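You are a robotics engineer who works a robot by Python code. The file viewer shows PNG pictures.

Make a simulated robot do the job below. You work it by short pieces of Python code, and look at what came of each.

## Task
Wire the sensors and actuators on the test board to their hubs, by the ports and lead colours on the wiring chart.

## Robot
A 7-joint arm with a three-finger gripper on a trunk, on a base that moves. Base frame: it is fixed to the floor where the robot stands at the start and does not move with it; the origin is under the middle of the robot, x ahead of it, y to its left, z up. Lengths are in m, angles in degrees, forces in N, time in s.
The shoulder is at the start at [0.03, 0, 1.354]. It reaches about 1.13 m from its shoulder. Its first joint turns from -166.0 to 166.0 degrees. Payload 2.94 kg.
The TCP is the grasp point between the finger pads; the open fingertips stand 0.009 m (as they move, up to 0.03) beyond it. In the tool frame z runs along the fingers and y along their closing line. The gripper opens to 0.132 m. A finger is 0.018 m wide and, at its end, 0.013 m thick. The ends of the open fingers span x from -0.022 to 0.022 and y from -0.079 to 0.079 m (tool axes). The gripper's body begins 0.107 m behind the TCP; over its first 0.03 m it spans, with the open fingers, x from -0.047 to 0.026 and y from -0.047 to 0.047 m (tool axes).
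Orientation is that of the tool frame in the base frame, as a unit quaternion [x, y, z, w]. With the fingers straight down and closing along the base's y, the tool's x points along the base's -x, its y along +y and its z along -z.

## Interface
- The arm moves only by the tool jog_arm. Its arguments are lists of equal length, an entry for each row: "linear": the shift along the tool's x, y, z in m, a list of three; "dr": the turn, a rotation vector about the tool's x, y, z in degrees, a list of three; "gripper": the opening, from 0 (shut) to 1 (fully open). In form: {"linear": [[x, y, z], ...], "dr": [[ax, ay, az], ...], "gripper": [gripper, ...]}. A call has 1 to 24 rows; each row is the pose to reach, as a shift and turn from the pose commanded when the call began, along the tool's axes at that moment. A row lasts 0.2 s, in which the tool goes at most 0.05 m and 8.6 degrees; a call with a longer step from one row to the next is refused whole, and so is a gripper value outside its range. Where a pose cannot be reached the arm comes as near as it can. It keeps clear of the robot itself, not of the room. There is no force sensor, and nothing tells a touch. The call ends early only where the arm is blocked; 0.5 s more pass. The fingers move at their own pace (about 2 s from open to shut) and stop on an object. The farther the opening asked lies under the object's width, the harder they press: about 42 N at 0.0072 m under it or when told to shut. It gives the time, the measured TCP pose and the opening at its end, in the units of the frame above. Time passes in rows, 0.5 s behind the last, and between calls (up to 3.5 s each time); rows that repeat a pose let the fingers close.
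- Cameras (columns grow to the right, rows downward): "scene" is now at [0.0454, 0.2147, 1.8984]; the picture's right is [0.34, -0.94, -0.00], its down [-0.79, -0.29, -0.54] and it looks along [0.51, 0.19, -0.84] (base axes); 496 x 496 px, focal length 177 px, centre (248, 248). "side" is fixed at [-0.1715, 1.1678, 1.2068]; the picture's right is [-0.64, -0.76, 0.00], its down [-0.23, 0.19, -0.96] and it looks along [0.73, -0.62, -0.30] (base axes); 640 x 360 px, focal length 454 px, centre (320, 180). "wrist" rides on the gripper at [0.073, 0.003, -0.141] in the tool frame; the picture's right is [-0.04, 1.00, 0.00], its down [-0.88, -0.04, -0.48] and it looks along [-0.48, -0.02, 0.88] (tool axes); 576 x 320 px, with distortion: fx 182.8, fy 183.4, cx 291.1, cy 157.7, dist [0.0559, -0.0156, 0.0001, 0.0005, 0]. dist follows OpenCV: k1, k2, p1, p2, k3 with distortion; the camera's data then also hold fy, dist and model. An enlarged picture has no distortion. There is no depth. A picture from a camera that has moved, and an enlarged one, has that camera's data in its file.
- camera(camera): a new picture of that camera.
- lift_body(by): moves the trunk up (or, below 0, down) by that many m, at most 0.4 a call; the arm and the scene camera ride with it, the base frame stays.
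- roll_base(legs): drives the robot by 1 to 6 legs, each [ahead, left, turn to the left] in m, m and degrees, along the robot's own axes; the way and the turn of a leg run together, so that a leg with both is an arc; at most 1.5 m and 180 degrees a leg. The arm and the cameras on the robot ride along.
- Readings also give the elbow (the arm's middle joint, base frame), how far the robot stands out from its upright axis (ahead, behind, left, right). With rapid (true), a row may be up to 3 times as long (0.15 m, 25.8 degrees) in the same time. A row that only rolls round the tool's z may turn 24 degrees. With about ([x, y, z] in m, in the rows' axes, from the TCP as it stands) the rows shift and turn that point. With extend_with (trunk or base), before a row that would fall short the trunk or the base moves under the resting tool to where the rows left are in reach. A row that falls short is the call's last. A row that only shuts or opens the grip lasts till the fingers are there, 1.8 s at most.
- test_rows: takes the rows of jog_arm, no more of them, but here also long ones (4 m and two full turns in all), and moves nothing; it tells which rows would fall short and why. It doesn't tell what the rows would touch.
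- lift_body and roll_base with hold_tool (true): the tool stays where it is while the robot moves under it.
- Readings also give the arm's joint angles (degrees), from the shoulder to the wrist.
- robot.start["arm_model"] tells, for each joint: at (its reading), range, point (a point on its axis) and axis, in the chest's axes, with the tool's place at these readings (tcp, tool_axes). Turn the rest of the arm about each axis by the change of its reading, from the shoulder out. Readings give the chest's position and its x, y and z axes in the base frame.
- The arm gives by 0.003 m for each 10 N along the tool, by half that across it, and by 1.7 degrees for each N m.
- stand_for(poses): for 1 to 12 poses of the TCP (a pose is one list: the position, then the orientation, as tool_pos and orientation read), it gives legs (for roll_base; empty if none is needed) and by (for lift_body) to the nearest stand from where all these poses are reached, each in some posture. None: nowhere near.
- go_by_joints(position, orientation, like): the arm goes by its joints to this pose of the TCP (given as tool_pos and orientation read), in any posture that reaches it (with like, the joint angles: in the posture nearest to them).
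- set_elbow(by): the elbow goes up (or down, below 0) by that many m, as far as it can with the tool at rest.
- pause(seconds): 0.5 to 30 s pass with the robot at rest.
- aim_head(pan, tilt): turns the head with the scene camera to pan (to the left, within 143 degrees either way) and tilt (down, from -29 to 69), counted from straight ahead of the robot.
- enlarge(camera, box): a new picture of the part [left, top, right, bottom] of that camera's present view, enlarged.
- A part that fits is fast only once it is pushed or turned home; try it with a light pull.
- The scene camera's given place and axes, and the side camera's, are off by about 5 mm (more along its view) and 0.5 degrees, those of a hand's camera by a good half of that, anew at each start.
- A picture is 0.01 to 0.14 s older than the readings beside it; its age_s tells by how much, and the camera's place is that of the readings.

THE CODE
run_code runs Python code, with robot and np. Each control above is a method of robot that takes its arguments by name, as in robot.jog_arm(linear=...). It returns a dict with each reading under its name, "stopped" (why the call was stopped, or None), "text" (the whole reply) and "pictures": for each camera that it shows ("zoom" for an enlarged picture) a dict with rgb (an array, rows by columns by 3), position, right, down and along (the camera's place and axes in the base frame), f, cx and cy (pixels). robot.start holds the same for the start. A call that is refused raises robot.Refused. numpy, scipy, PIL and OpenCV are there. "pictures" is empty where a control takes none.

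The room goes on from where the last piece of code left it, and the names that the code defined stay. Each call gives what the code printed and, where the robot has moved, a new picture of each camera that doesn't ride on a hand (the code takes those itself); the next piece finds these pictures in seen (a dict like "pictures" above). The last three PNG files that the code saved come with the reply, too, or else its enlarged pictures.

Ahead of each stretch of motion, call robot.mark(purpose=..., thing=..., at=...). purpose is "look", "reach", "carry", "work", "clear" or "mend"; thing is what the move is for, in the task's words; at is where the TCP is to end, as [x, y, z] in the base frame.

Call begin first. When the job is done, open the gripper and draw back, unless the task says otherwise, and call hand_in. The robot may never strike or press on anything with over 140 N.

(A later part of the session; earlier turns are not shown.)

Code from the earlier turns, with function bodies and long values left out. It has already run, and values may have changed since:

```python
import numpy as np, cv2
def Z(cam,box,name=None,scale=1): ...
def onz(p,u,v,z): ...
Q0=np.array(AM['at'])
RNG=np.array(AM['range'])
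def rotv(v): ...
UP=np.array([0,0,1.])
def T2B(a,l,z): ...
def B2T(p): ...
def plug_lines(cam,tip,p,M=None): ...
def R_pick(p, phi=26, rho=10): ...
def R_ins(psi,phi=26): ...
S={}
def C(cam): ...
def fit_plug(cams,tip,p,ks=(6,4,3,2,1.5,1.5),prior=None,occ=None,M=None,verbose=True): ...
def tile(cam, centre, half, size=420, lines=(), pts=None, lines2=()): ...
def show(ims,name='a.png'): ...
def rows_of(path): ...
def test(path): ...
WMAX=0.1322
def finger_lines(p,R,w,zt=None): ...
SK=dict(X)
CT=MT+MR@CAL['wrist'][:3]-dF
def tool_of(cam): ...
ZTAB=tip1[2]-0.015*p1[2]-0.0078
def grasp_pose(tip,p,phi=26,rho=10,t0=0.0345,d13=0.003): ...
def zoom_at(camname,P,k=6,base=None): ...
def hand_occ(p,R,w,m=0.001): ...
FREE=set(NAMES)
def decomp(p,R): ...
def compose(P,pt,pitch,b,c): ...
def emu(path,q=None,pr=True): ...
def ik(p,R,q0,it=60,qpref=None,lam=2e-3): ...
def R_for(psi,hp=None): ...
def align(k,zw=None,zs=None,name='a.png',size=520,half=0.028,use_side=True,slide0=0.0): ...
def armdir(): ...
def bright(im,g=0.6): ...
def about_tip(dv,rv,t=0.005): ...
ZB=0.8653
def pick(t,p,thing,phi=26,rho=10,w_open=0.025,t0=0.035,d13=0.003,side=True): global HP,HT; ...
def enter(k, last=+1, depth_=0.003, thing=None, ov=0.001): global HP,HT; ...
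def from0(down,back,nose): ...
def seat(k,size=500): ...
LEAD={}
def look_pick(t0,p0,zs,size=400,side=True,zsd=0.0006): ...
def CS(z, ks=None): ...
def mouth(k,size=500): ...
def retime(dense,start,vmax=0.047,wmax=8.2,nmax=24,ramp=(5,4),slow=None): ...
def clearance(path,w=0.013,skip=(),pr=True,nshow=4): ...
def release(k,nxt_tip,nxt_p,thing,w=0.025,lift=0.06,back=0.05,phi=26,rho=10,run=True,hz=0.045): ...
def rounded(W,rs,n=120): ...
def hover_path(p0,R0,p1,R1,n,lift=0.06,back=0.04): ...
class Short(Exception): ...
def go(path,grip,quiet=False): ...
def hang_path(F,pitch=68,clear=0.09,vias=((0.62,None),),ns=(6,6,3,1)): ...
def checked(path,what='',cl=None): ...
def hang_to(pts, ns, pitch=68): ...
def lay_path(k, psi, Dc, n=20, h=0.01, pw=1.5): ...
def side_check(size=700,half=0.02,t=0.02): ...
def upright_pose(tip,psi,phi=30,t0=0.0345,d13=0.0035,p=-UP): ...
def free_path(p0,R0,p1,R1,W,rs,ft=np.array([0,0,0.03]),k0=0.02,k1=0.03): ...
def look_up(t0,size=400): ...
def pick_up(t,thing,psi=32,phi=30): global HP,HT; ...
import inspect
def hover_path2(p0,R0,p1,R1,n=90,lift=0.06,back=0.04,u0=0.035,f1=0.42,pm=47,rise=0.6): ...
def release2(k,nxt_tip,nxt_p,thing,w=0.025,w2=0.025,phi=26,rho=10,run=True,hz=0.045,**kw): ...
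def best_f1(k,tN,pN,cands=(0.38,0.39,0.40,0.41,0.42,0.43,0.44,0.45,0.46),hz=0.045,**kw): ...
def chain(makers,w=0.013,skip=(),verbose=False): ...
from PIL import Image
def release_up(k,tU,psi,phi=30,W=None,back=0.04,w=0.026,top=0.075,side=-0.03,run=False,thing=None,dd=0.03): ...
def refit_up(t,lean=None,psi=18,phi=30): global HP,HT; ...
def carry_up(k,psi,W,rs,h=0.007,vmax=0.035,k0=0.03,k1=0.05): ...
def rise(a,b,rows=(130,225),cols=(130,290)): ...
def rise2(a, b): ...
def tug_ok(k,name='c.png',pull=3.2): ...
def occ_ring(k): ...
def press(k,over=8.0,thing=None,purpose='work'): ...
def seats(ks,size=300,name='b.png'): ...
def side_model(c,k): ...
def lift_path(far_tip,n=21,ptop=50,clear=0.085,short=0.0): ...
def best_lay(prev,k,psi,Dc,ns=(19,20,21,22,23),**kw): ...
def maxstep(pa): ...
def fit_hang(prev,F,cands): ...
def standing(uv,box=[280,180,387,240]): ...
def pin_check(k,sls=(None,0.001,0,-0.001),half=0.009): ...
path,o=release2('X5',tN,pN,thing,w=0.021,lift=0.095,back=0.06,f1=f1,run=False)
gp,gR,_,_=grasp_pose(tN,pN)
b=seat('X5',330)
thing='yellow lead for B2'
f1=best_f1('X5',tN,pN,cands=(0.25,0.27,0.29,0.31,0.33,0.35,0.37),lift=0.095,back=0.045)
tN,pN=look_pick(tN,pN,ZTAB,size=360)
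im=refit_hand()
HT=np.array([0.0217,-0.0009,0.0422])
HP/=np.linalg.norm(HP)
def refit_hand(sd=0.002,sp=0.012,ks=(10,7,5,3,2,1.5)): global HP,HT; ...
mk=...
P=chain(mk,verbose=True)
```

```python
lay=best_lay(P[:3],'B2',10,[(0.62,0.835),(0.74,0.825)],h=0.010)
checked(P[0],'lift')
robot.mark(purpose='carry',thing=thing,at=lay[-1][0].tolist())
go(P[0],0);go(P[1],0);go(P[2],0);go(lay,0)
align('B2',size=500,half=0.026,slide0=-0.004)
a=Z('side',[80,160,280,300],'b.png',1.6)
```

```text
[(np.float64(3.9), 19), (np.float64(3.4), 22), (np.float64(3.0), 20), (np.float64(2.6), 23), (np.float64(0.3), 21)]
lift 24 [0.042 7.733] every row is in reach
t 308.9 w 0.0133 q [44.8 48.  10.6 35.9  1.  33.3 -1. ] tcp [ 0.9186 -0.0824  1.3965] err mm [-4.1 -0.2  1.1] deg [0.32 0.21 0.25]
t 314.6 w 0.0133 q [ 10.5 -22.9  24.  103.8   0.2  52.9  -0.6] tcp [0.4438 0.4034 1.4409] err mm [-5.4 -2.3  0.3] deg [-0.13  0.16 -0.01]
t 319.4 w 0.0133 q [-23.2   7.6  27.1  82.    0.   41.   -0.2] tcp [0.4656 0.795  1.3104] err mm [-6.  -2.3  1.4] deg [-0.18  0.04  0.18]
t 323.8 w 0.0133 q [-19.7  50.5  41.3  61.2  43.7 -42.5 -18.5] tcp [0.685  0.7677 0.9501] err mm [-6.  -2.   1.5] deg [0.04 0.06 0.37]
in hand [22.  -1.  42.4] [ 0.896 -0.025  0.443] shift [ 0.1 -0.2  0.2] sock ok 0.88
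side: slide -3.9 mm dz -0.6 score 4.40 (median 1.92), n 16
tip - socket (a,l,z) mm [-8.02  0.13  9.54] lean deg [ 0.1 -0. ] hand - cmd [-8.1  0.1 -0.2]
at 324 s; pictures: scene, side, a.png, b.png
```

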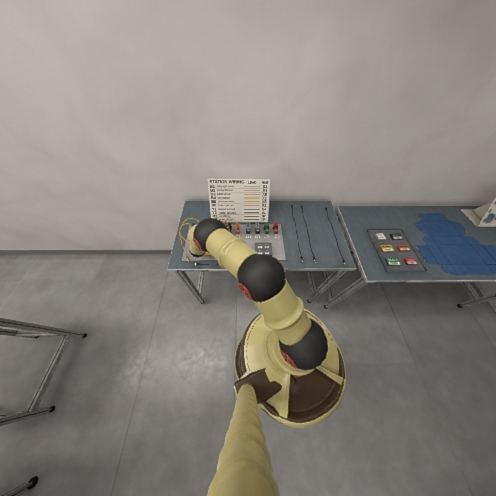

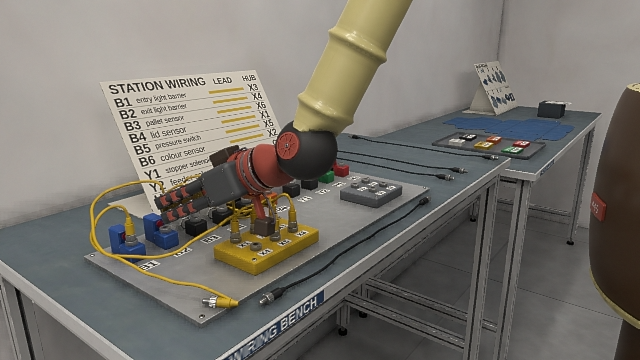

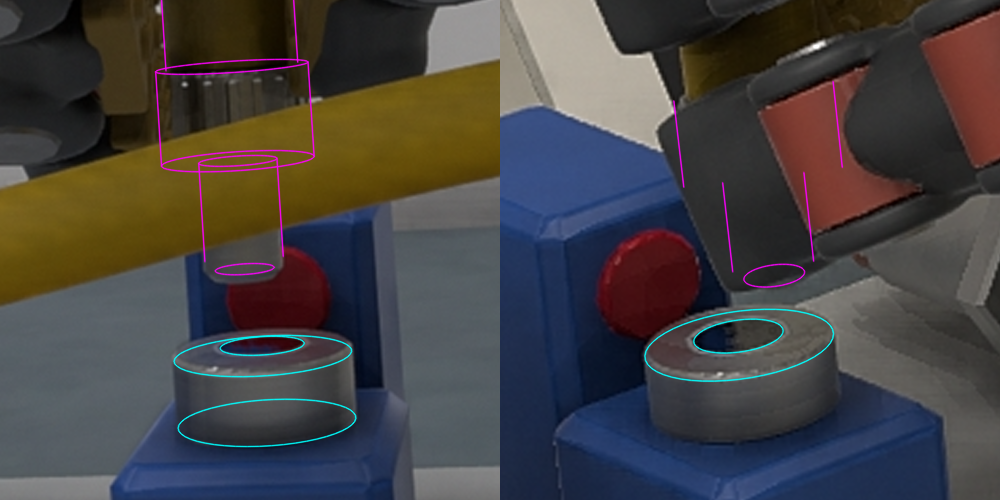

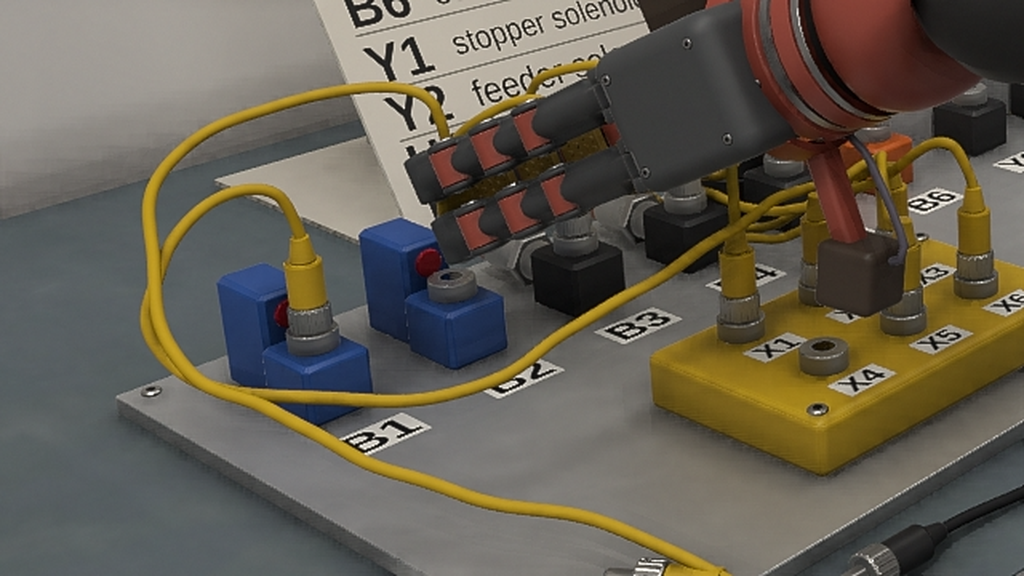

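```python
cs=C(zoom_at('side',S['tip']+0.022*UP,6));ctr=S['tip']+0.024*UP
show([bright(tile(cs,ctr,0.036,700)),tile(cs,ctr,0.036,700,lines=plug_lines(cs,S['tip'],S['pp'])[:8],lines2=finger_lines(S['fp'],S['fR'],S['w']))],'a.png')
s=Z('scene',[175,215,235,275],'c.png',1.6)
sf=Z('side',[170,270,277,330],'b.png',1.5)
```

```text
at 324 s; pictures: a.png, c.png, b.png
```

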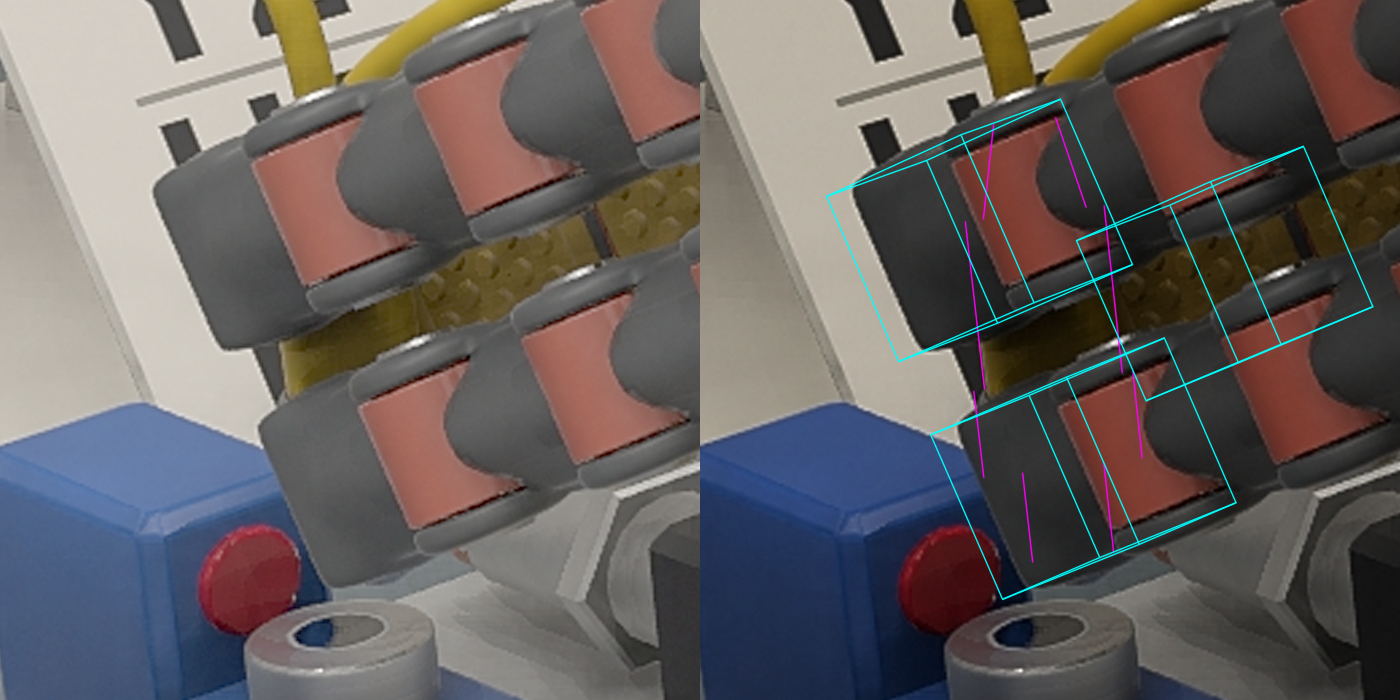

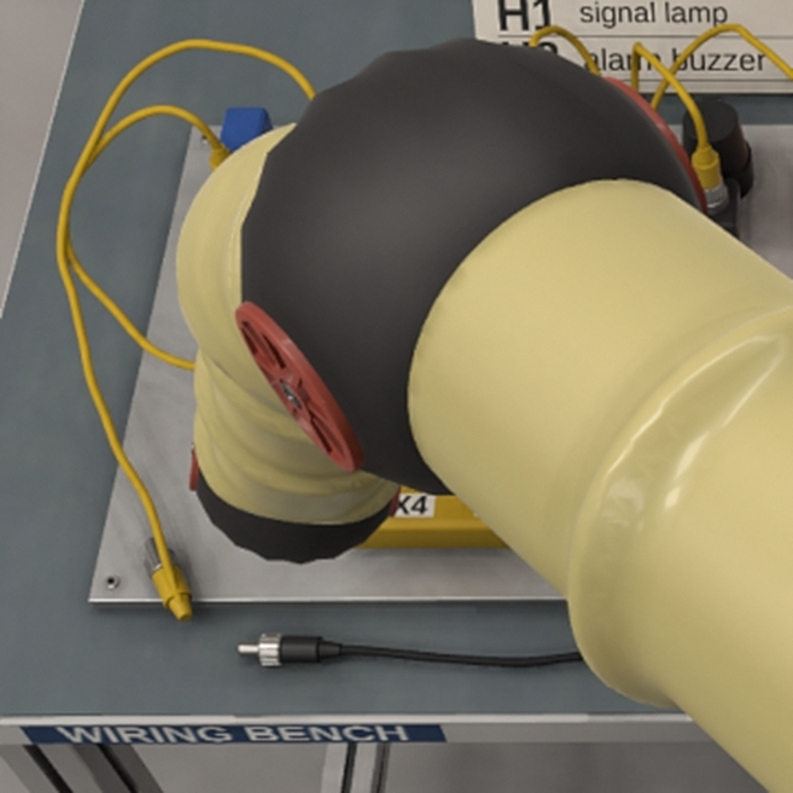

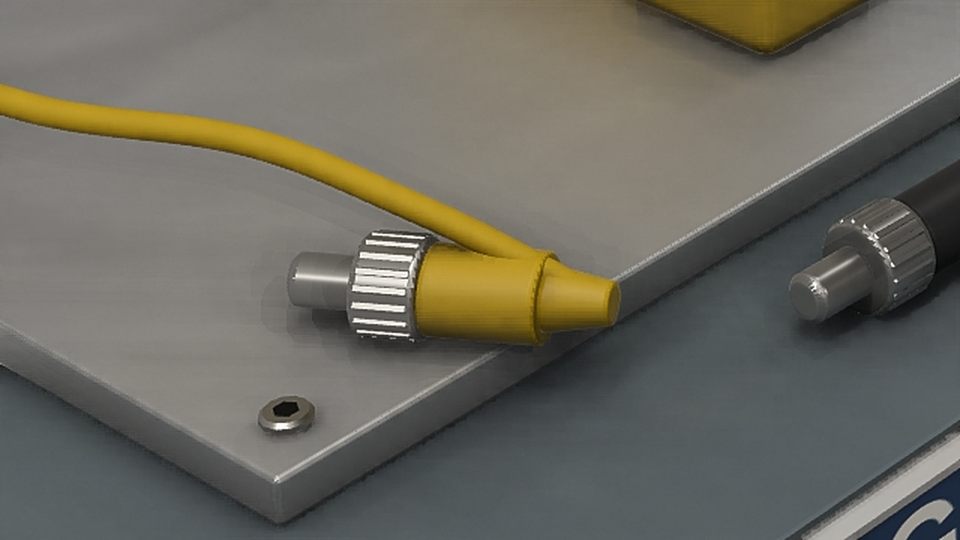

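```python
vs=SK['B2']-S['cw']['position'];vs/=np.linalg.norm(vs);S['tip']=S['tip']-0.0004*vs
def nudge(k,last,h1=0.004,thing=None,ov=0.001):
    global HT,HP
    e=SK[k]-S['tip'];d=armdir();lf=np.cross(UP,d);f_=e@d;l_=e@lf
    lc=0.9*l_ if l_*last>0 else np.sign(l_)*max(abs(l_)/2,abs(l_)-ov)
    HT=S['ht'].copy();HP=S['hp'].copy();h=S['tip'][2]-SK[k][2];hz=f_*d+lc*lf
    path=[about_tip(a*hz-z*(h-h1)*UP,np.zeros(3),0) for a,z in ((0.3,0.1),(0.75,0.45),(1,0.85),(1,1))]
    robot.mark(purpose='work',thing=thing or 'plug into '+k,at=path[-1][0].tolist());go(path,0);return np.sign(lc)
last=nudge('B2',+1,thing="yellow lead's plug into B2")
align('B2',size=500,half=0.026,slide0=-0.004)
cs=C(zoom_at('side',S['tip']+0.022*UP,6));ctr=S['tip']+0.018*UP
show([bright(tile(cs,ctr,0.024,600)),tile(cs,ctr,0.024,600,lines=plug_lines(cs,S['tip'],S['pp'])[:9])],'b.png')
```

```text
t 324.7 w 0.0133 q [-19.3  52.1  40.5  59.7  43.7 -41.9 -19. ] tcp [0.694  0.7699 0.9448] err mm [-4.7 -0.5  1.9] deg [0.14 0.08 0.4 ]
in hand [22.  -1.  42.3] [ 0.894 -0.032  0.447] shift [ 0.   0.  -0.1] sock ok 0.86
side: slide -4.6 mm dz -0.6 score 4.27 (median 1.94), n 15
tip - socket (a,l,z) mm [0.35 1.7  4.17] lean deg [ 0.4 -0.3] hand - cmd [-7.4  0.9  0. ]
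at 325 s; pictures: scene, side, a.png, b.png
```

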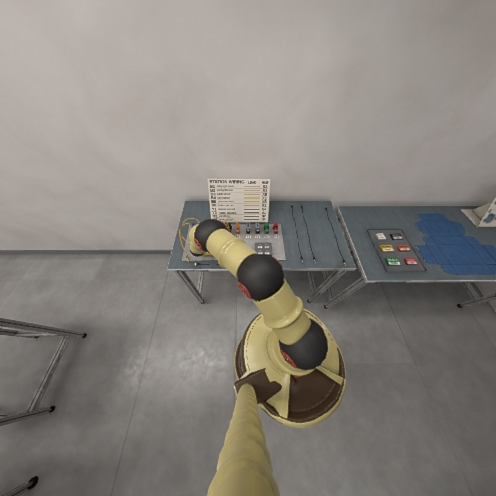

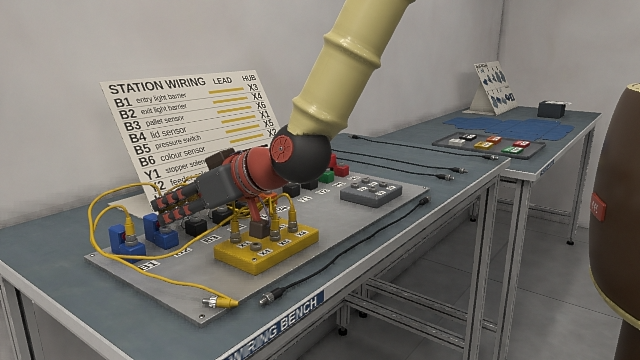

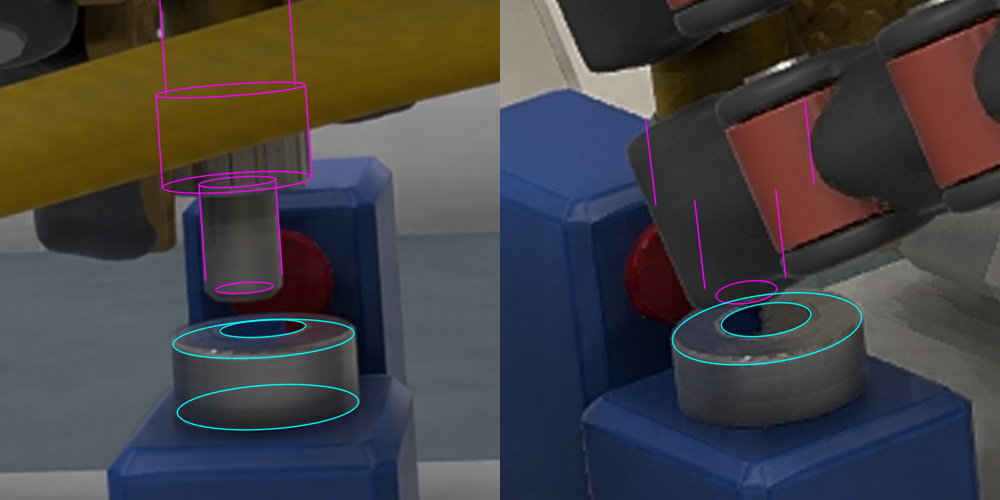

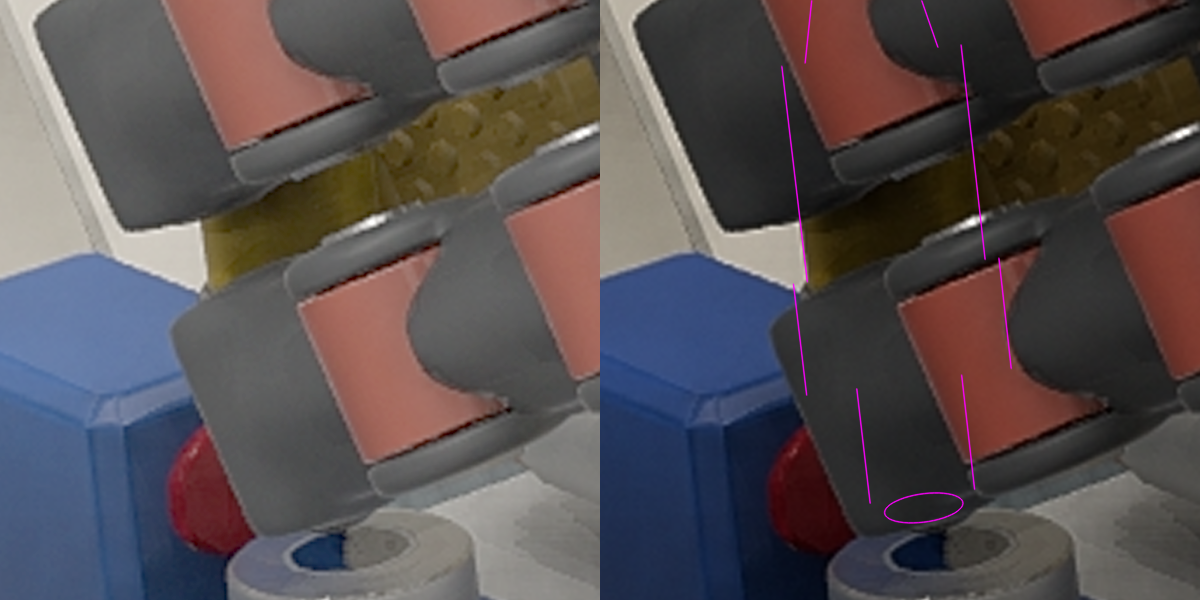

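```python
vs=SK['B2']-S['cw']['position'];vs/=np.linalg.norm(vs);S['tip']=S['tip']-0.0003*vs-0.0004*UP
enter('B2',last=last,thing="yellow lead's plug into B2")
show(mouth('B2'),'a.png')
```

```text
aim fwd -1.2 left -1.2 (asked -1.0)
t 326.3 w 0.0133 q [-19.3  53.1  40.5  59.1  43.5 -42.5 -18.8] tcp [0.6932 0.7681 0.9381] err mm [-5.3 -0.8  1.9] deg [ 0.01 -0.28  0.41]
  gauge: rock 6.4 mrad, nose-up 0.22 deg, lag fwd -4.5 left 2.8 up 1.9
at 326 s; pictures: scene, side, a.png
```

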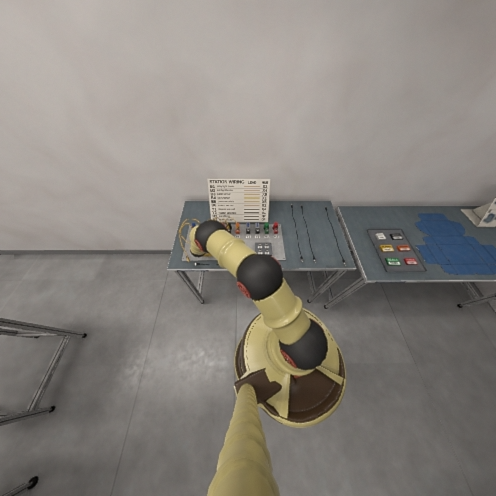

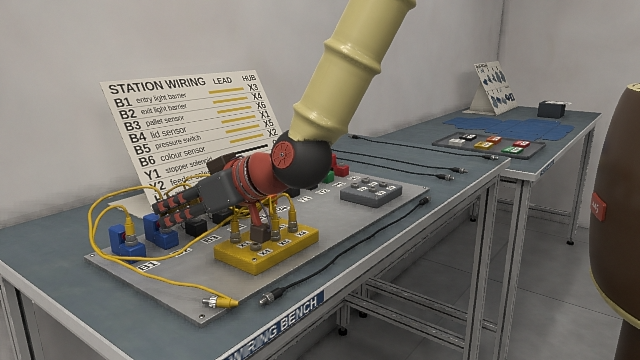

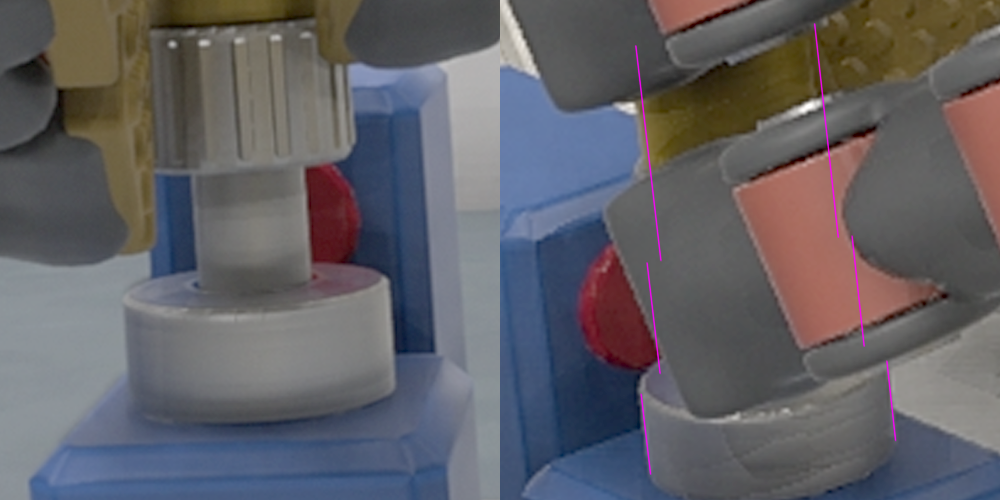

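```python
press('B2',over=9.5,thing="yellow lead's plug into B2")
show(seat('B2'),'a.png')
```

```text
t 328.3 w 0.0129 q [-19.2  54.4  40.2  58.2  43.4 -42.2 -18.8] tcp [0.6923 0.7674 0.9297] err mm [-4.1  0.6 10.5] deg [ 0.15 -1.1   0.37]
  gauge: rock 4.1 mrad, nose-up 0.93 deg, lag fwd -2.8 left 3.1 up 10.5
at 329 s; pictures: scene, side, a.png
```

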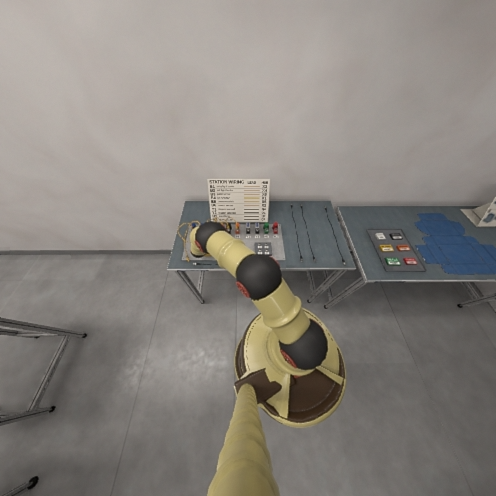

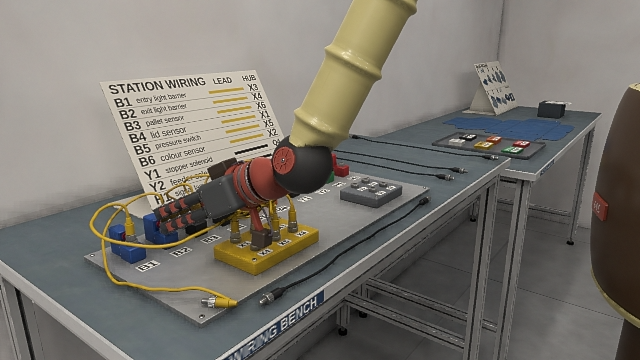

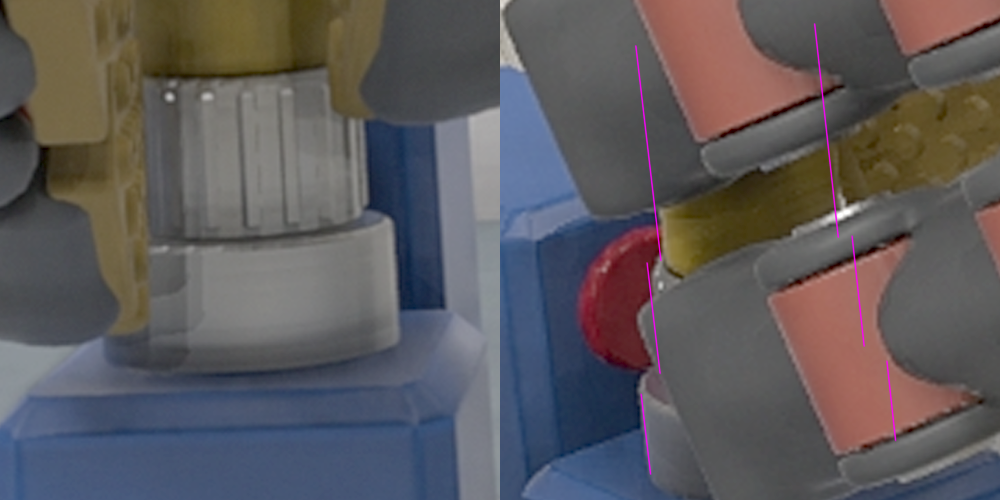

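```python
print(tug_ok('B2',pull=3.2))
sf=Z('side',[170,270,277,330],'b.png',1.5)
for j in robot.start['arm_model']['joints'] if 'joints' in robot.start['arm_model'] else robot.start['arm_model']: print(j)
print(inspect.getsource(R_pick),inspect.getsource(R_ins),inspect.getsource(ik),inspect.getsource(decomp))
```

```text
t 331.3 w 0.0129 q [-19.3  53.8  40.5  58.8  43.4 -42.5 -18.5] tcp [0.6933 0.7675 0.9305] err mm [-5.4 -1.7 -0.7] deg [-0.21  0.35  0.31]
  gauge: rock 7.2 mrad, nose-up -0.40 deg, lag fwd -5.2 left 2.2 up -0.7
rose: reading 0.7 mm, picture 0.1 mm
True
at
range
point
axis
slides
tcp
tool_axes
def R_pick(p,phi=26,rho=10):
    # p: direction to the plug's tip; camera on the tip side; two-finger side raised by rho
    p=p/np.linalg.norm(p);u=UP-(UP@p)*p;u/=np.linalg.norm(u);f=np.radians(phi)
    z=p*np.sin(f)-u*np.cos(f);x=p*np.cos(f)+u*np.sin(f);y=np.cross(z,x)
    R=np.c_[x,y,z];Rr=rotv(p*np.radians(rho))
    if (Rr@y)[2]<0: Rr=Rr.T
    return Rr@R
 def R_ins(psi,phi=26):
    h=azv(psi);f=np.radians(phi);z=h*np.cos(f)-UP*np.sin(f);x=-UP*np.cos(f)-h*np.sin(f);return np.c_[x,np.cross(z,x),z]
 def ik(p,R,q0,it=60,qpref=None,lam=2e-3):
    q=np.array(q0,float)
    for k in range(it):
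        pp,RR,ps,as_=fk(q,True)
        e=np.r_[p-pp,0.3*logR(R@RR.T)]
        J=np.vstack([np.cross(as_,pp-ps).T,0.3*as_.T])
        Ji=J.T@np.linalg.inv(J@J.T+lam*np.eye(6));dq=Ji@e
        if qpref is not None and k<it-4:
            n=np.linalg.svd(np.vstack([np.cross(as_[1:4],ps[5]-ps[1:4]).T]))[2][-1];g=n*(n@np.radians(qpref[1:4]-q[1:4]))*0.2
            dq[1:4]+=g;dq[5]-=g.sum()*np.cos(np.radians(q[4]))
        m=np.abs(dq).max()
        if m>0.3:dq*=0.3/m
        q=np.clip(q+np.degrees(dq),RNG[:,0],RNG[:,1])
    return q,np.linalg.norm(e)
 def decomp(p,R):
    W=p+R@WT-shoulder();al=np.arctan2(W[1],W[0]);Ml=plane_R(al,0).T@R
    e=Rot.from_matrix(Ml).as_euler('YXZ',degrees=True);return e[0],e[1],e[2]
at 331 s; pictures: scene, side, c.png, b.png
```

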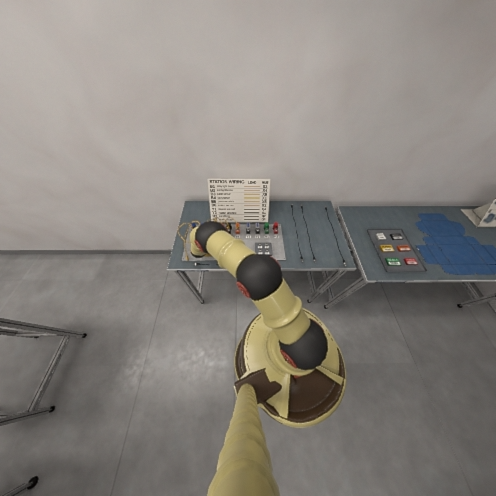

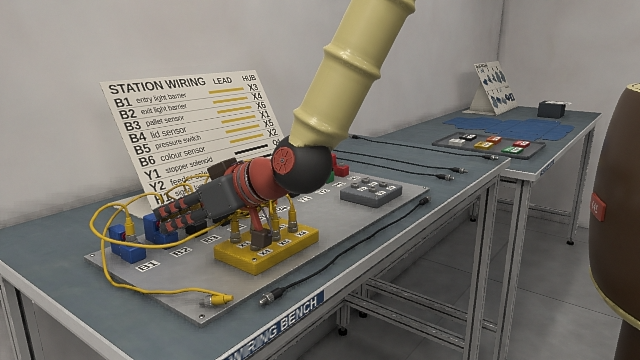

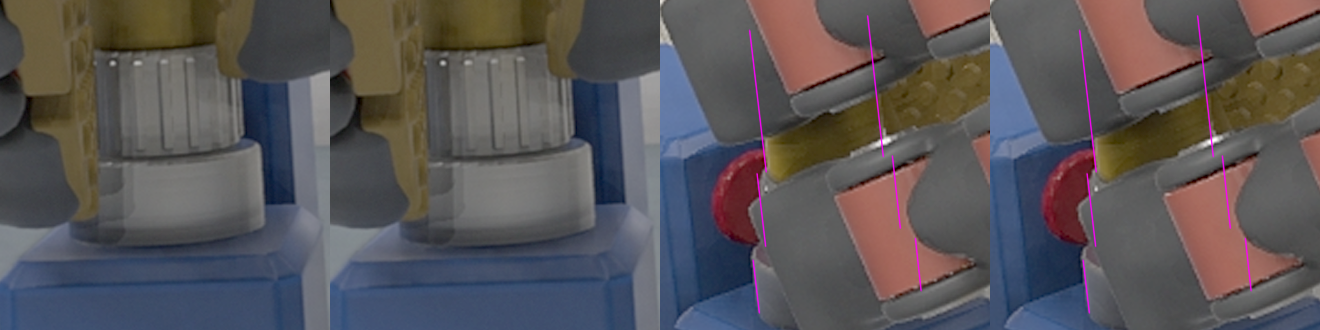

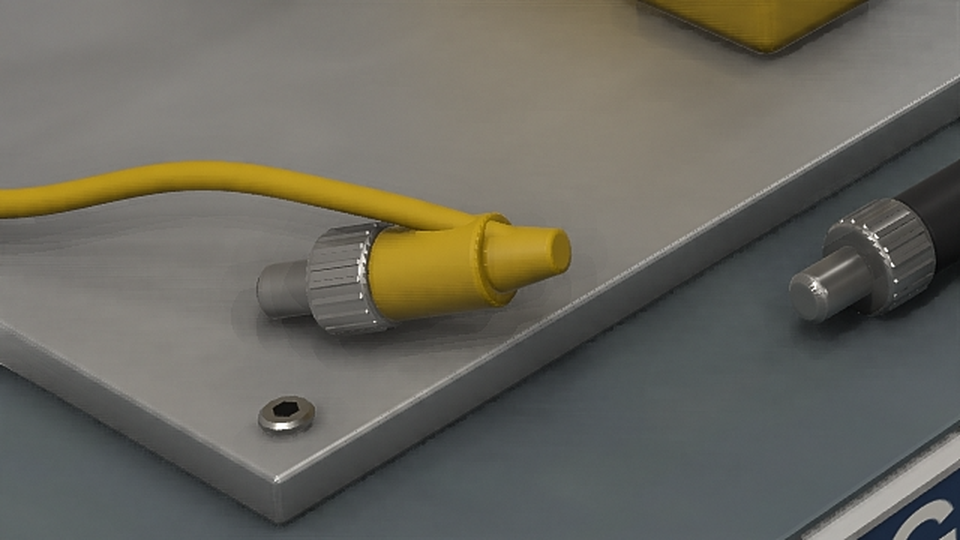

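```python
print(RNG.T)
b=seat('B2',330);print('creep',rise2(S['seat0'][0],b[0]))
sf=Z('side',[170,270,277,330],'b.png',1.5);c=C(sf)
s=Z('scene',[175,240,215,275],'c.png',1.4);c2=CS(s,ks=['Y1','Y2','H1','H2','Q1','Q2','Q3','Q4','X4'])
t=onz(c,262/1.5,292/1.5,ZB+0.003);bb=onz(c,562/1.5,250/1.5,ZB+0.003+0.049*np.sin(np.radians(19)));p=(t-bb);print(np.linalg.norm(p));p/=np.linalg.norm(p)
def tilt_prior(t,q): 
    s_=-q[2];cz=np.sqrt(1-s_**2);return np.r_[(t[2]+0.011*s_-0.0078*cz-ZB)/0.0003,(s_-0.33)/0.06]
tF,pF,_=fit_plug([c],t,p,prior=tilt_prior,verbose=True);q=B2T(pF);print(B2T(tF).round(4),q.round(3),'az %.1f tilt %.1f'%(np.degrees(np.arctan2(q[1],q[0])),np.degrees(np.arcsin(-q[2]))))
show([tile(c,tF-0.024*pF,0.04,500,lines=plug_lines(c,tF,pF)),tile(c2,tF-0.024*pF,0.04,500,lines=plug_lines(c2,tF,pF))],'a.png')
```

```text
[[-164.  -84.  -26.    2. -164. -115. -172.]
 [ 164.  118.   95.  147.  164.  115.  172.]]
creep 0.09696969696969697
0.05285068347398773
  fit sd mm [0.44 0.21 0.29] deg [0.22 0.39] n/med [(93, 0.29)]
[0.5279 0.855  0.8694] [ 0.883  0.357 -0.304] az 22.0 tilt 17.7
at 331 s; pictures: b.png, c.png, a.png
```

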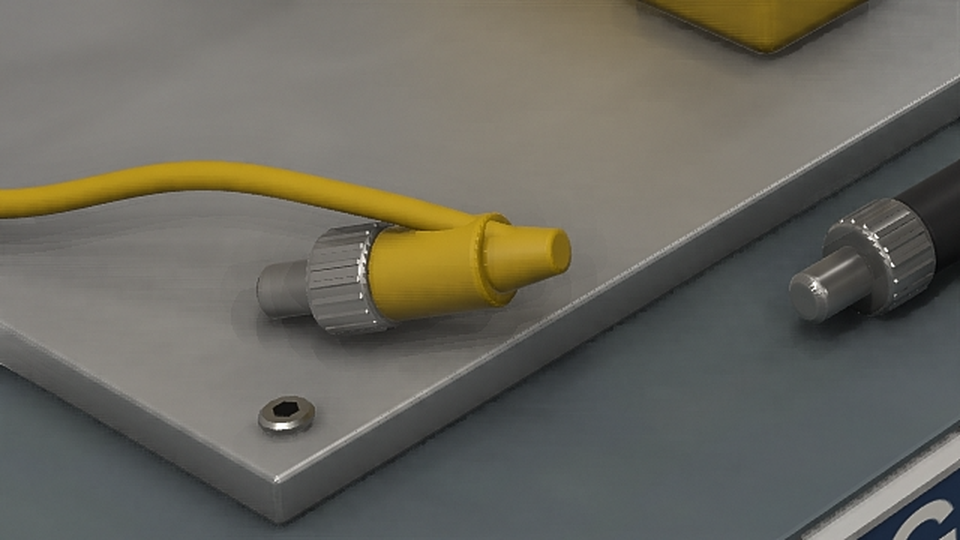

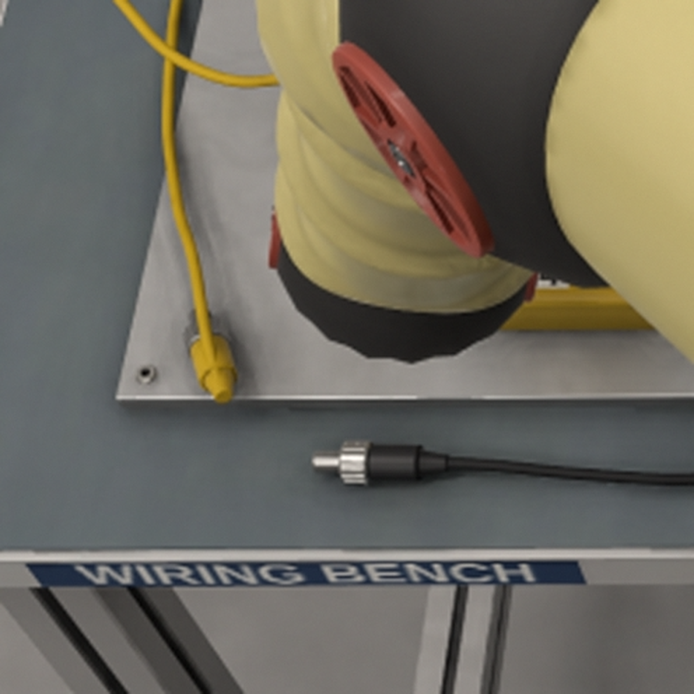

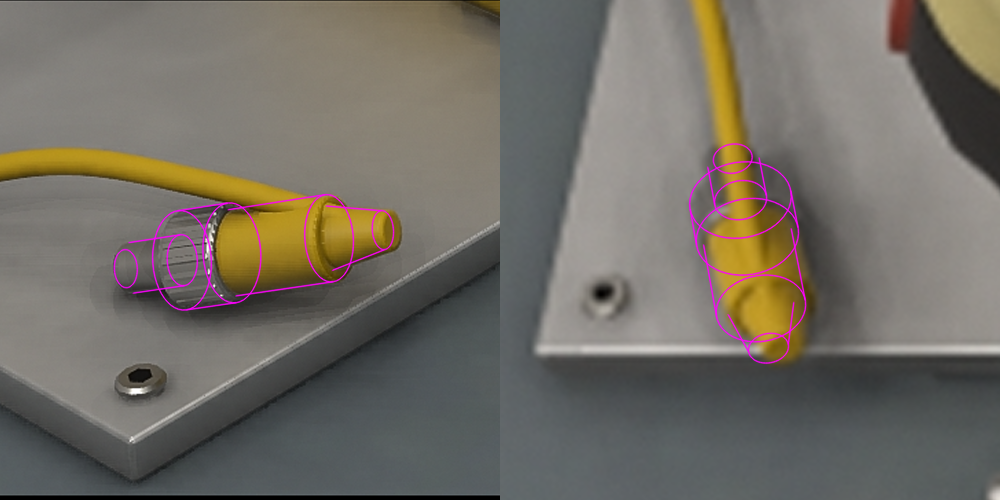

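```python
def R_pick(p,phi=26,rho=10):
    p=p/np.linalg.norm(p);u=UP-(UP@p)*p;u/=np.linalg.norm(u);f=np.radians(phi)
    z=p*np.sin(f)-u*np.cos(f);x=p*np.cos(f)+u*np.sin(f);y=np.cross(z,x)
    R=np.c_[x,y,z];Rr=rotv(p*np.radians(abs(rho)))
    if ((Rr@y)[2]<0)!=(rho<0): Rr=Rr.T
    return Rr@R
pF=T2B(np.cos(np.radians(17))*np.cos(np.radians(24)),np.cos(np.radians(17))*np.sin(np.radians(24)),-np.sin(np.radians(17)))
for phi in (26,30):
    for rho in (-8,-4,0,4,8):
        gp,gR,_,_=grasp_pose(tF,pF,phi,rho,0.036,0.0045);e=decomp(gp,gR)
        q,err=ik(S['Rc'].T@(gp-S['c']),S['Rc'].T@gR,[-25,40,35,75,0,15,e[2]],qpref=Q0)
        print(phi,rho,np.round(e,0),q.round(0),round(err,4))
```

```text
26 -8 [  79.   -4. -157.] [ -22.   52.   24.   66.    8.   26. -164.] 0.0
26 -4 [  80.   -0. -157.] [ -24.   53.   24.   65.    0.   28. -157.] 0.0
26 0 [  82.    4. -157.] [ -25.   54.   23.   64.   -7.   31. -151.] 0.0
26 4 [  83.    7. -158.] [ -26.   55.   22.   62.  -13.   34. -147.] 0.0
26 8 [  85.   10. -158.] [ -28.   57.   21.   61.  -18.   37. -143.] 0.0
30 -8 [  75.   -2. -156.] [ -23.   50.   26.   69.    6.   20. -161.] 0.0
30 -4 [  77.    2. -156.] [ -24.   51.   25.   68.   -4.   22. -152.] 0.0
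30 0 [  78.    5. -157.] [ -26.   52.   25.   67.  -12.   25. -146.] 0.0
30 4 [  80.    9. -157.] [ -27.   53.   24.   66.  -19.   28. -141.] 0.0
30 8 [  81.   12. -158.] [ -28.   54.   23.   64.  -24.   31. -137.] 0.0
at 331 s; pictures: none, as the robot has not moved
```

```python
def sched_path(Pk,Ek,ft,n=140):
    # Pk: [(u,point)], Ek: [(u,(pitch,b,c))]; monotone cubic through both
    from scipy.interpolate import PchipInterpolator as PI
    fP=PI([u for u,_ in Pk],np.array([p for _,p in Pk]));fE=PI([u for u,_ in Ek],np.array([e for _,e in Ek],float))
    return [compose(fP(u),ft,*fE(u)) for u in np.linspace(0,1,n+1)[1:]]
k='B2';D=11-S['in0']['depth']*1e3;pn,Rn=from0(D,0,0);ft=np.array([0,0,0.03])
PHI,T0,D13=29,0.036,0.0045
gp,gR,_,_=grasp_pose(tF,pF,PHI,0,T0,D13);hov=gp+0.045*UP
e0=np.array(decomp(pn,Rn));e1=np.array(decomp(hov,gR));P0=pn+Rn@ft;P1=hov+gR@ft;print(e0,e1,B2T(P0),B2T(P1))
def mkpath(uc):
    Pk=[(0,P0),(0.05,P0-0.03*Rn[:,2]+0.008*UP),(0.14,P0-0.05*Rn[:,2]+0.05*UP),(0.35,T2B(0.62,0.785,1.025)),(0.75,T2B(0.52,0.835,1.0)),(0.92,P1+0.025*UP),(1,P1)]
    Ek=[(0,e0),(0.05,e0),(0.12,e0+(2,-6,-6)),(uc-0.08,(44,0,-35)),(uc+0.08,(62,0,-35-120*0.16/(1.05-uc))),(0.97,e1),(1,e1)]
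    d=sched_path(Pk,Ek,ft);d[-1]=(hov,gR);return retime(d,(pn,Rn),ramp=(5,3))
res=[]
for uc in (0.42,0.44,0.46,0.48,0.5):
    pa=mkpath(uc);o=emu(pa,pr=False);res.append((np.abs(o[:,5]).min().round(1),uc,len(pa)))
print(res);pa=mkpath(max(res)[1])
P=chain([lambda:[(pn,Rn)]+pa],w=0.022,skip=('plugB2','ringB2','blkB2'));o=emu(pa,pr=False)
for (p,R),q in zip(pa,o): print(B2T(p+R@ft).round(3),'cam',B2T(p+R@CT).round(2),np.round(decomp(p,R),0),q.round(0))
print(test(pa[:24]),test(pa[-24:]))
```

```text
[29.76409843 27.42418761 16.25651528] [  78.96857288    4.75263494 -156.97439416] [0.72496094 0.77359164 0.91492181] [0.50346654 0.84411215 0.9215316 ]
[(np.float64(0.2), 0.42, 29), (np.float64(1.3), 0.44, 29), (np.float64(2.4), 0.46, 29), (np.float64(2.5), 0.48, 29), (np.float64(1.3), 0.5, 29)]
-- 30 [0.033 8.15 ]
max dq [ 1.  6.  2.  4.  7.  6. 11.] min [ -25.   31.   24.   67.  -10.  -45. -149.] max [-15.  60.  34.  87.  42.  30. -15.] end [ -25.   48.   24.   68.  -10.   29. -148.    0.] err 1.0
   min|J6| 2.5
clear: fingers-devB2 5 mm @0; fingers-plugX1 5 mm @1; body-plugX1 6 mm @0; camera-ringX4 11 mm @0
[0.721 0.773 0.917] cam [0.53 0.74 0.93] [30. 27. 16.] [-19.  60.  28.  67.  42. -44. -17.   0.]
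[0.711 0.771 0.924] cam [0.52 0.74 0.93] [30. 27. 16.] [-19.  58.  29.  69.  41. -44. -16.   0.]
[0.695 0.768 0.943] cam [0.5  0.73 0.95] [30. 27. 16.] [-20.  53.  31.  73.  40. -45. -15.   0.]
[0.686 0.766 0.973] cam [0.5  0.72 0.99] [31. 22. 11.] [-19.  47.  32.  77.  35. -41. -17.   0.]
[0.675 0.767 0.994] cam [0.49 0.7  1.02] [33. 17.  5.] [-17.  42.  33.  81.  30. -36. -20.   0.]
[0.661 0.771 1.007] cam [0.49 0.68 1.04] [35. 12. -2.] [-16.  39.  33.  83.  24. -32. -22.   0.]
[0.648 0.775 1.016] cam [0.49 0.67 1.06] [37.  8. -9.] [-16.  36.  33.  85.  17. -29. -24.   0.]
[0.635 0.78  1.022] cam [0.49 0.66 1.08] [ 38.   4. -17.] [-15.  34.  34.  86.  10. -26. -26.   0.]
[0.622 0.784 1.025] cam [0.49 0.65 1.09] [ 41.   2. -24.] [-15.  33.  33.  87.   4. -22. -28.   0.]
[0.611 0.788 1.025] cam [0.49 0.65 1.1 ] [ 43.   0. -32.] [-15.  32.  33.  87.   0. -19. -32.   0.]
[0.6   0.793 1.024] cam [0.49 0.65 1.11] [ 46.  -0. -39.] [-16.  31.  33.  87.  -0. -15. -38.   0.]
[0.591 0.797 1.023] cam [0.5  0.66 1.12] [ 49.  -0. -45.] [-17.  31.  32.  86.  -1. -10. -45.   0.]
[0.582 0.802 1.022] cam [0.51 0.66 1.14] [ 53.  -0. -52.] [-17.  31.  31.  84.  -2.  -3. -50.   0.]
[0.573 0.806 1.02 ] cam [0.51 0.67 1.15] [ 57.  -0. -59.] [-18.  32.  29.  83.  -3.   3. -55.   1.]
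[0.565 0.811 1.019] cam [0.52 0.68 1.16] [ 61.  -0. -65.] [-19.  33.  29.  81.   1.   8. -66.   0.]
[0.556 0.815 1.016] cam [0.53 0.69 1.16] [ 63.   0. -73.] [-19.  33.  28.  80.   0.  11. -73.   0.]
[0.548 0.819 1.014] cam [0.53 0.7  1.17] [ 65.   0. -80.] [-20.  34.  28.  79.  -0.  14. -79.   0.]
[0.541 0.823 1.012] cam [0.54 0.71 1.17] [ 67.   0. -87.] [-21.  35.  27.  78.  -1.  16. -86.   0.]
[0.535 0.826 1.009] cam [0.54 0.73 1.18] [ 68.   1. -95.] [-21.  35.  27.  78.  -2.  18. -93.   0.]
[0.53  0.829 1.007] cam [0.54 0.74 1.18] [  70.    1. -102.] [-22.  36.  27.  77.  -3.  20. -99.   0.]
[0.525 0.832 1.004] cam [0.55 0.76 1.18] [  71.    2. -110.] [ -22.   37.   26.   76.   -4.   22. -106.    0.]
[0.521 0.834 1.001] cam [0.55 0.77 1.18] [  73.    2. -117.] [ -23.   37.   26.   75.   -5.   24. -113.    0.]
[0.518 0.836 0.997] cam [0.55 0.79 1.18] [  74.    2. -125.] [ -23.   38.   25.   74.   -5.   26. -120.    0.]
[0.514 0.838 0.99 ] cam [0.55 0.8  1.18] [  75.    3. -132.] [ -24.   40.   25.   73.   -6.   27. -127.    0.]
[0.51  0.841 0.98 ] cam [0.55 0.82 1.17] [  76.    3. -139.] [ -24.   41.   25.   72.   -7.   28. -133.    0.]
[0.506 0.843 0.966] cam [0.54 0.84 1.16] [  78.    4. -147.] [ -25.   43.   25.   71.   -8.   29. -140.    0.]
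[0.503 0.844 0.948] cam [0.54 0.85 1.14] [  79.    5. -154.] [ -25.   45.   24.   70.   -9.   30. -146.    0.]
[0.503 0.844 0.928] cam [0.54 0.86 1.12] [  79.    5. -157.] [ -25.   47.   24.   68.  -10.   29. -149.    0.]
[0.503 0.844 0.922] cam [0.54 0.86 1.11] [  79.    5. -157.] [ -25.   48.   24.   68.  -10.   29. -148.    0.]
every row is in reach would fall short: row 21 (row 21: joint 3, 7 at its end (1 is at the shoulder); short by 0.012 m and 271.0 degrees; another posture of the arm reaches the last pose; with extend_with the robot looks for a place from which the rows are in reach)
at 331 s; pictures: scene, side
```

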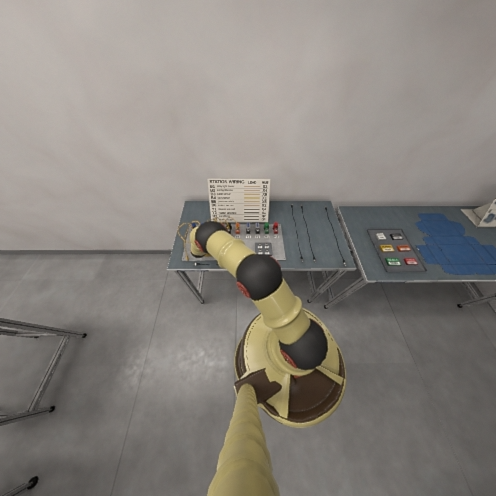

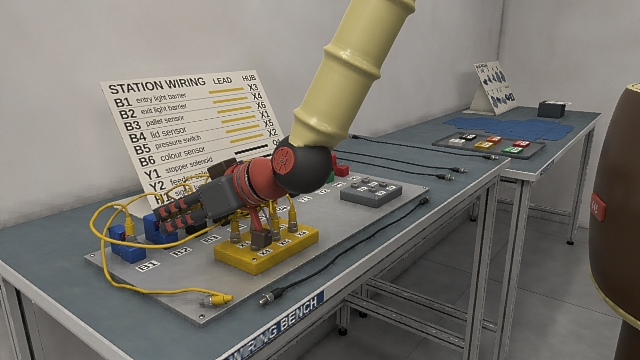

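```python
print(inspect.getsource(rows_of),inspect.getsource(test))
_rows_of=rows_of if not hasattr(rows_of,'unw') else _rows_of
def rows_of(path):
    lin,dr=_rows_of(path);prev=np.zeros(3);out=[]
    for r in dr:
        r=np.array(r);n=np.linalg.norm(r)
        if n>90:
            alt=r*(n-360)/n
            if np.linalg.norm(alt-prev)<np.linalg.norm(r-prev): r=alt
        out.append(r.tolist());prev=r
    return lin,out
rows_of.unw=True
def mkpath(uc):
    Pk=[(0,P0),(0.05,P0-0.03*Rn[:,2]+0.008*UP),(0.14,P0-0.05*Rn[:,2]+0.05*UP),(0.35,T2B(0.62,0.785,1.025)),(0.75,T2B(0.52,0.835,1.0)),(0.92,P1+0.025*UP),(1,P1)]
    Ek=[(0,e0),(0.05,e0),(0.12,e0+(2,-6,-6)),(uc-0.06,(44,0,-40)),(uc+0.06,(66,0,-54)),(0.97,e1),(1,e1)]
    d=sched_path(Pk,Ek,ft);d[-1]=(hov,gR);return retime(d,(pn,Rn),ramp=(5,3))
res=[]
for uc in np.arange(0.40,0.52,0.01):
    pa=mkpath(uc);o=emu(pa,pr=False);res.append((np.abs(o[:,5]).min().round(1),uc.round(2),len(pa)))
print(res);pa=mkpath(max(res)[1])
P=chain([lambda:[(pn,Rn)]+pa],w=0.022,skip=('plugB2','ringB2','blkB2'))
print(test(pa[-24:]))
```

```text
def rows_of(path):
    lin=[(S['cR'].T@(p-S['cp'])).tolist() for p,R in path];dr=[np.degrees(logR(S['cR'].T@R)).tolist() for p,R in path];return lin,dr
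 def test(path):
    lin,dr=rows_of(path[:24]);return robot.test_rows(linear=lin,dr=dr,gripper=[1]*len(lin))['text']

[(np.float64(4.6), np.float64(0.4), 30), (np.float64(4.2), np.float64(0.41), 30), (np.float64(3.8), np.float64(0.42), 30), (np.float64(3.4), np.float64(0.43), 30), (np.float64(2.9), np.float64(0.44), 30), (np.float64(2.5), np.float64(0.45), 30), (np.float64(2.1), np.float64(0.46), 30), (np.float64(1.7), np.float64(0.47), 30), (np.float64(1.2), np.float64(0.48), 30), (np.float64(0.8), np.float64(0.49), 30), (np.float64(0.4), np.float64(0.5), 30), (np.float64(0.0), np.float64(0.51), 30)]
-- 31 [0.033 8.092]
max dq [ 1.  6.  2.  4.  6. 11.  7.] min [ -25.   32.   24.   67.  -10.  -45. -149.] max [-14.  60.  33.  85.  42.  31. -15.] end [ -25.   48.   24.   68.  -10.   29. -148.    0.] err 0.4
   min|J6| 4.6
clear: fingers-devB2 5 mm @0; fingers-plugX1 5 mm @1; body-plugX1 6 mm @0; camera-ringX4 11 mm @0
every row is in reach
at 331 s; pictures: scene, side
```

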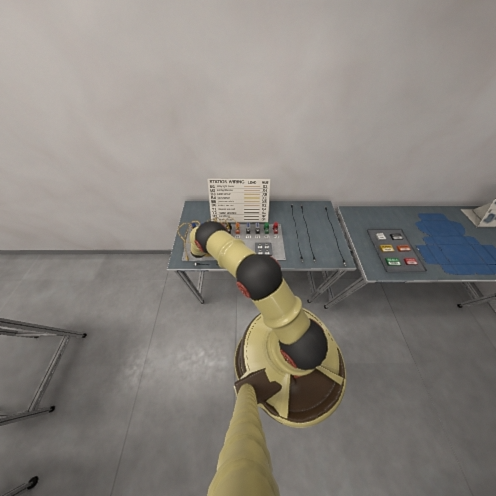

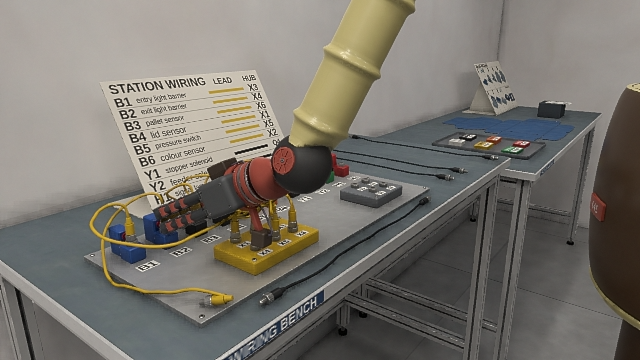

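```python
thing="free plug of B2's lead"
n0=len(pa)-24;w=0.022
robot.mark(purpose='clear',thing='plug in B2',at=pn.tolist())
go([(pn,Rn),(pn,Rn)]+pa[:n0],[0]+[w/WMAX]*(1+n0),quiet=True);FREE.discard('B2')
robot.mark(purpose='reach',thing=thing,at=gp.tolist())
try: go(pa[n0:],0.026/WMAX)
except robot.Refused as e: print('refused',e)
seats(['B2','B1','X1'],name='c.png')
sf=Z('side',[150,240,277,330],'b.png',1.6)
zw=zoom_at('wrist',tF-0.02*pF,4);Image.fromarray(bright(zw['rgb'])).resize((1152,640),Image.LANCZOS).save('a.png')
```

```text
t 339.0 w 0.0264 q [ -26.    44.9   28.5   67.2  -10.4   28.5 -147.5] tcp [0.4917 0.8404 0.9524] err mm [-6.1 -1.2  1.5] deg [-0.19 -0.26  0.21]
at 339 s; pictures: scene, side, c.png, b.png, a.png
```

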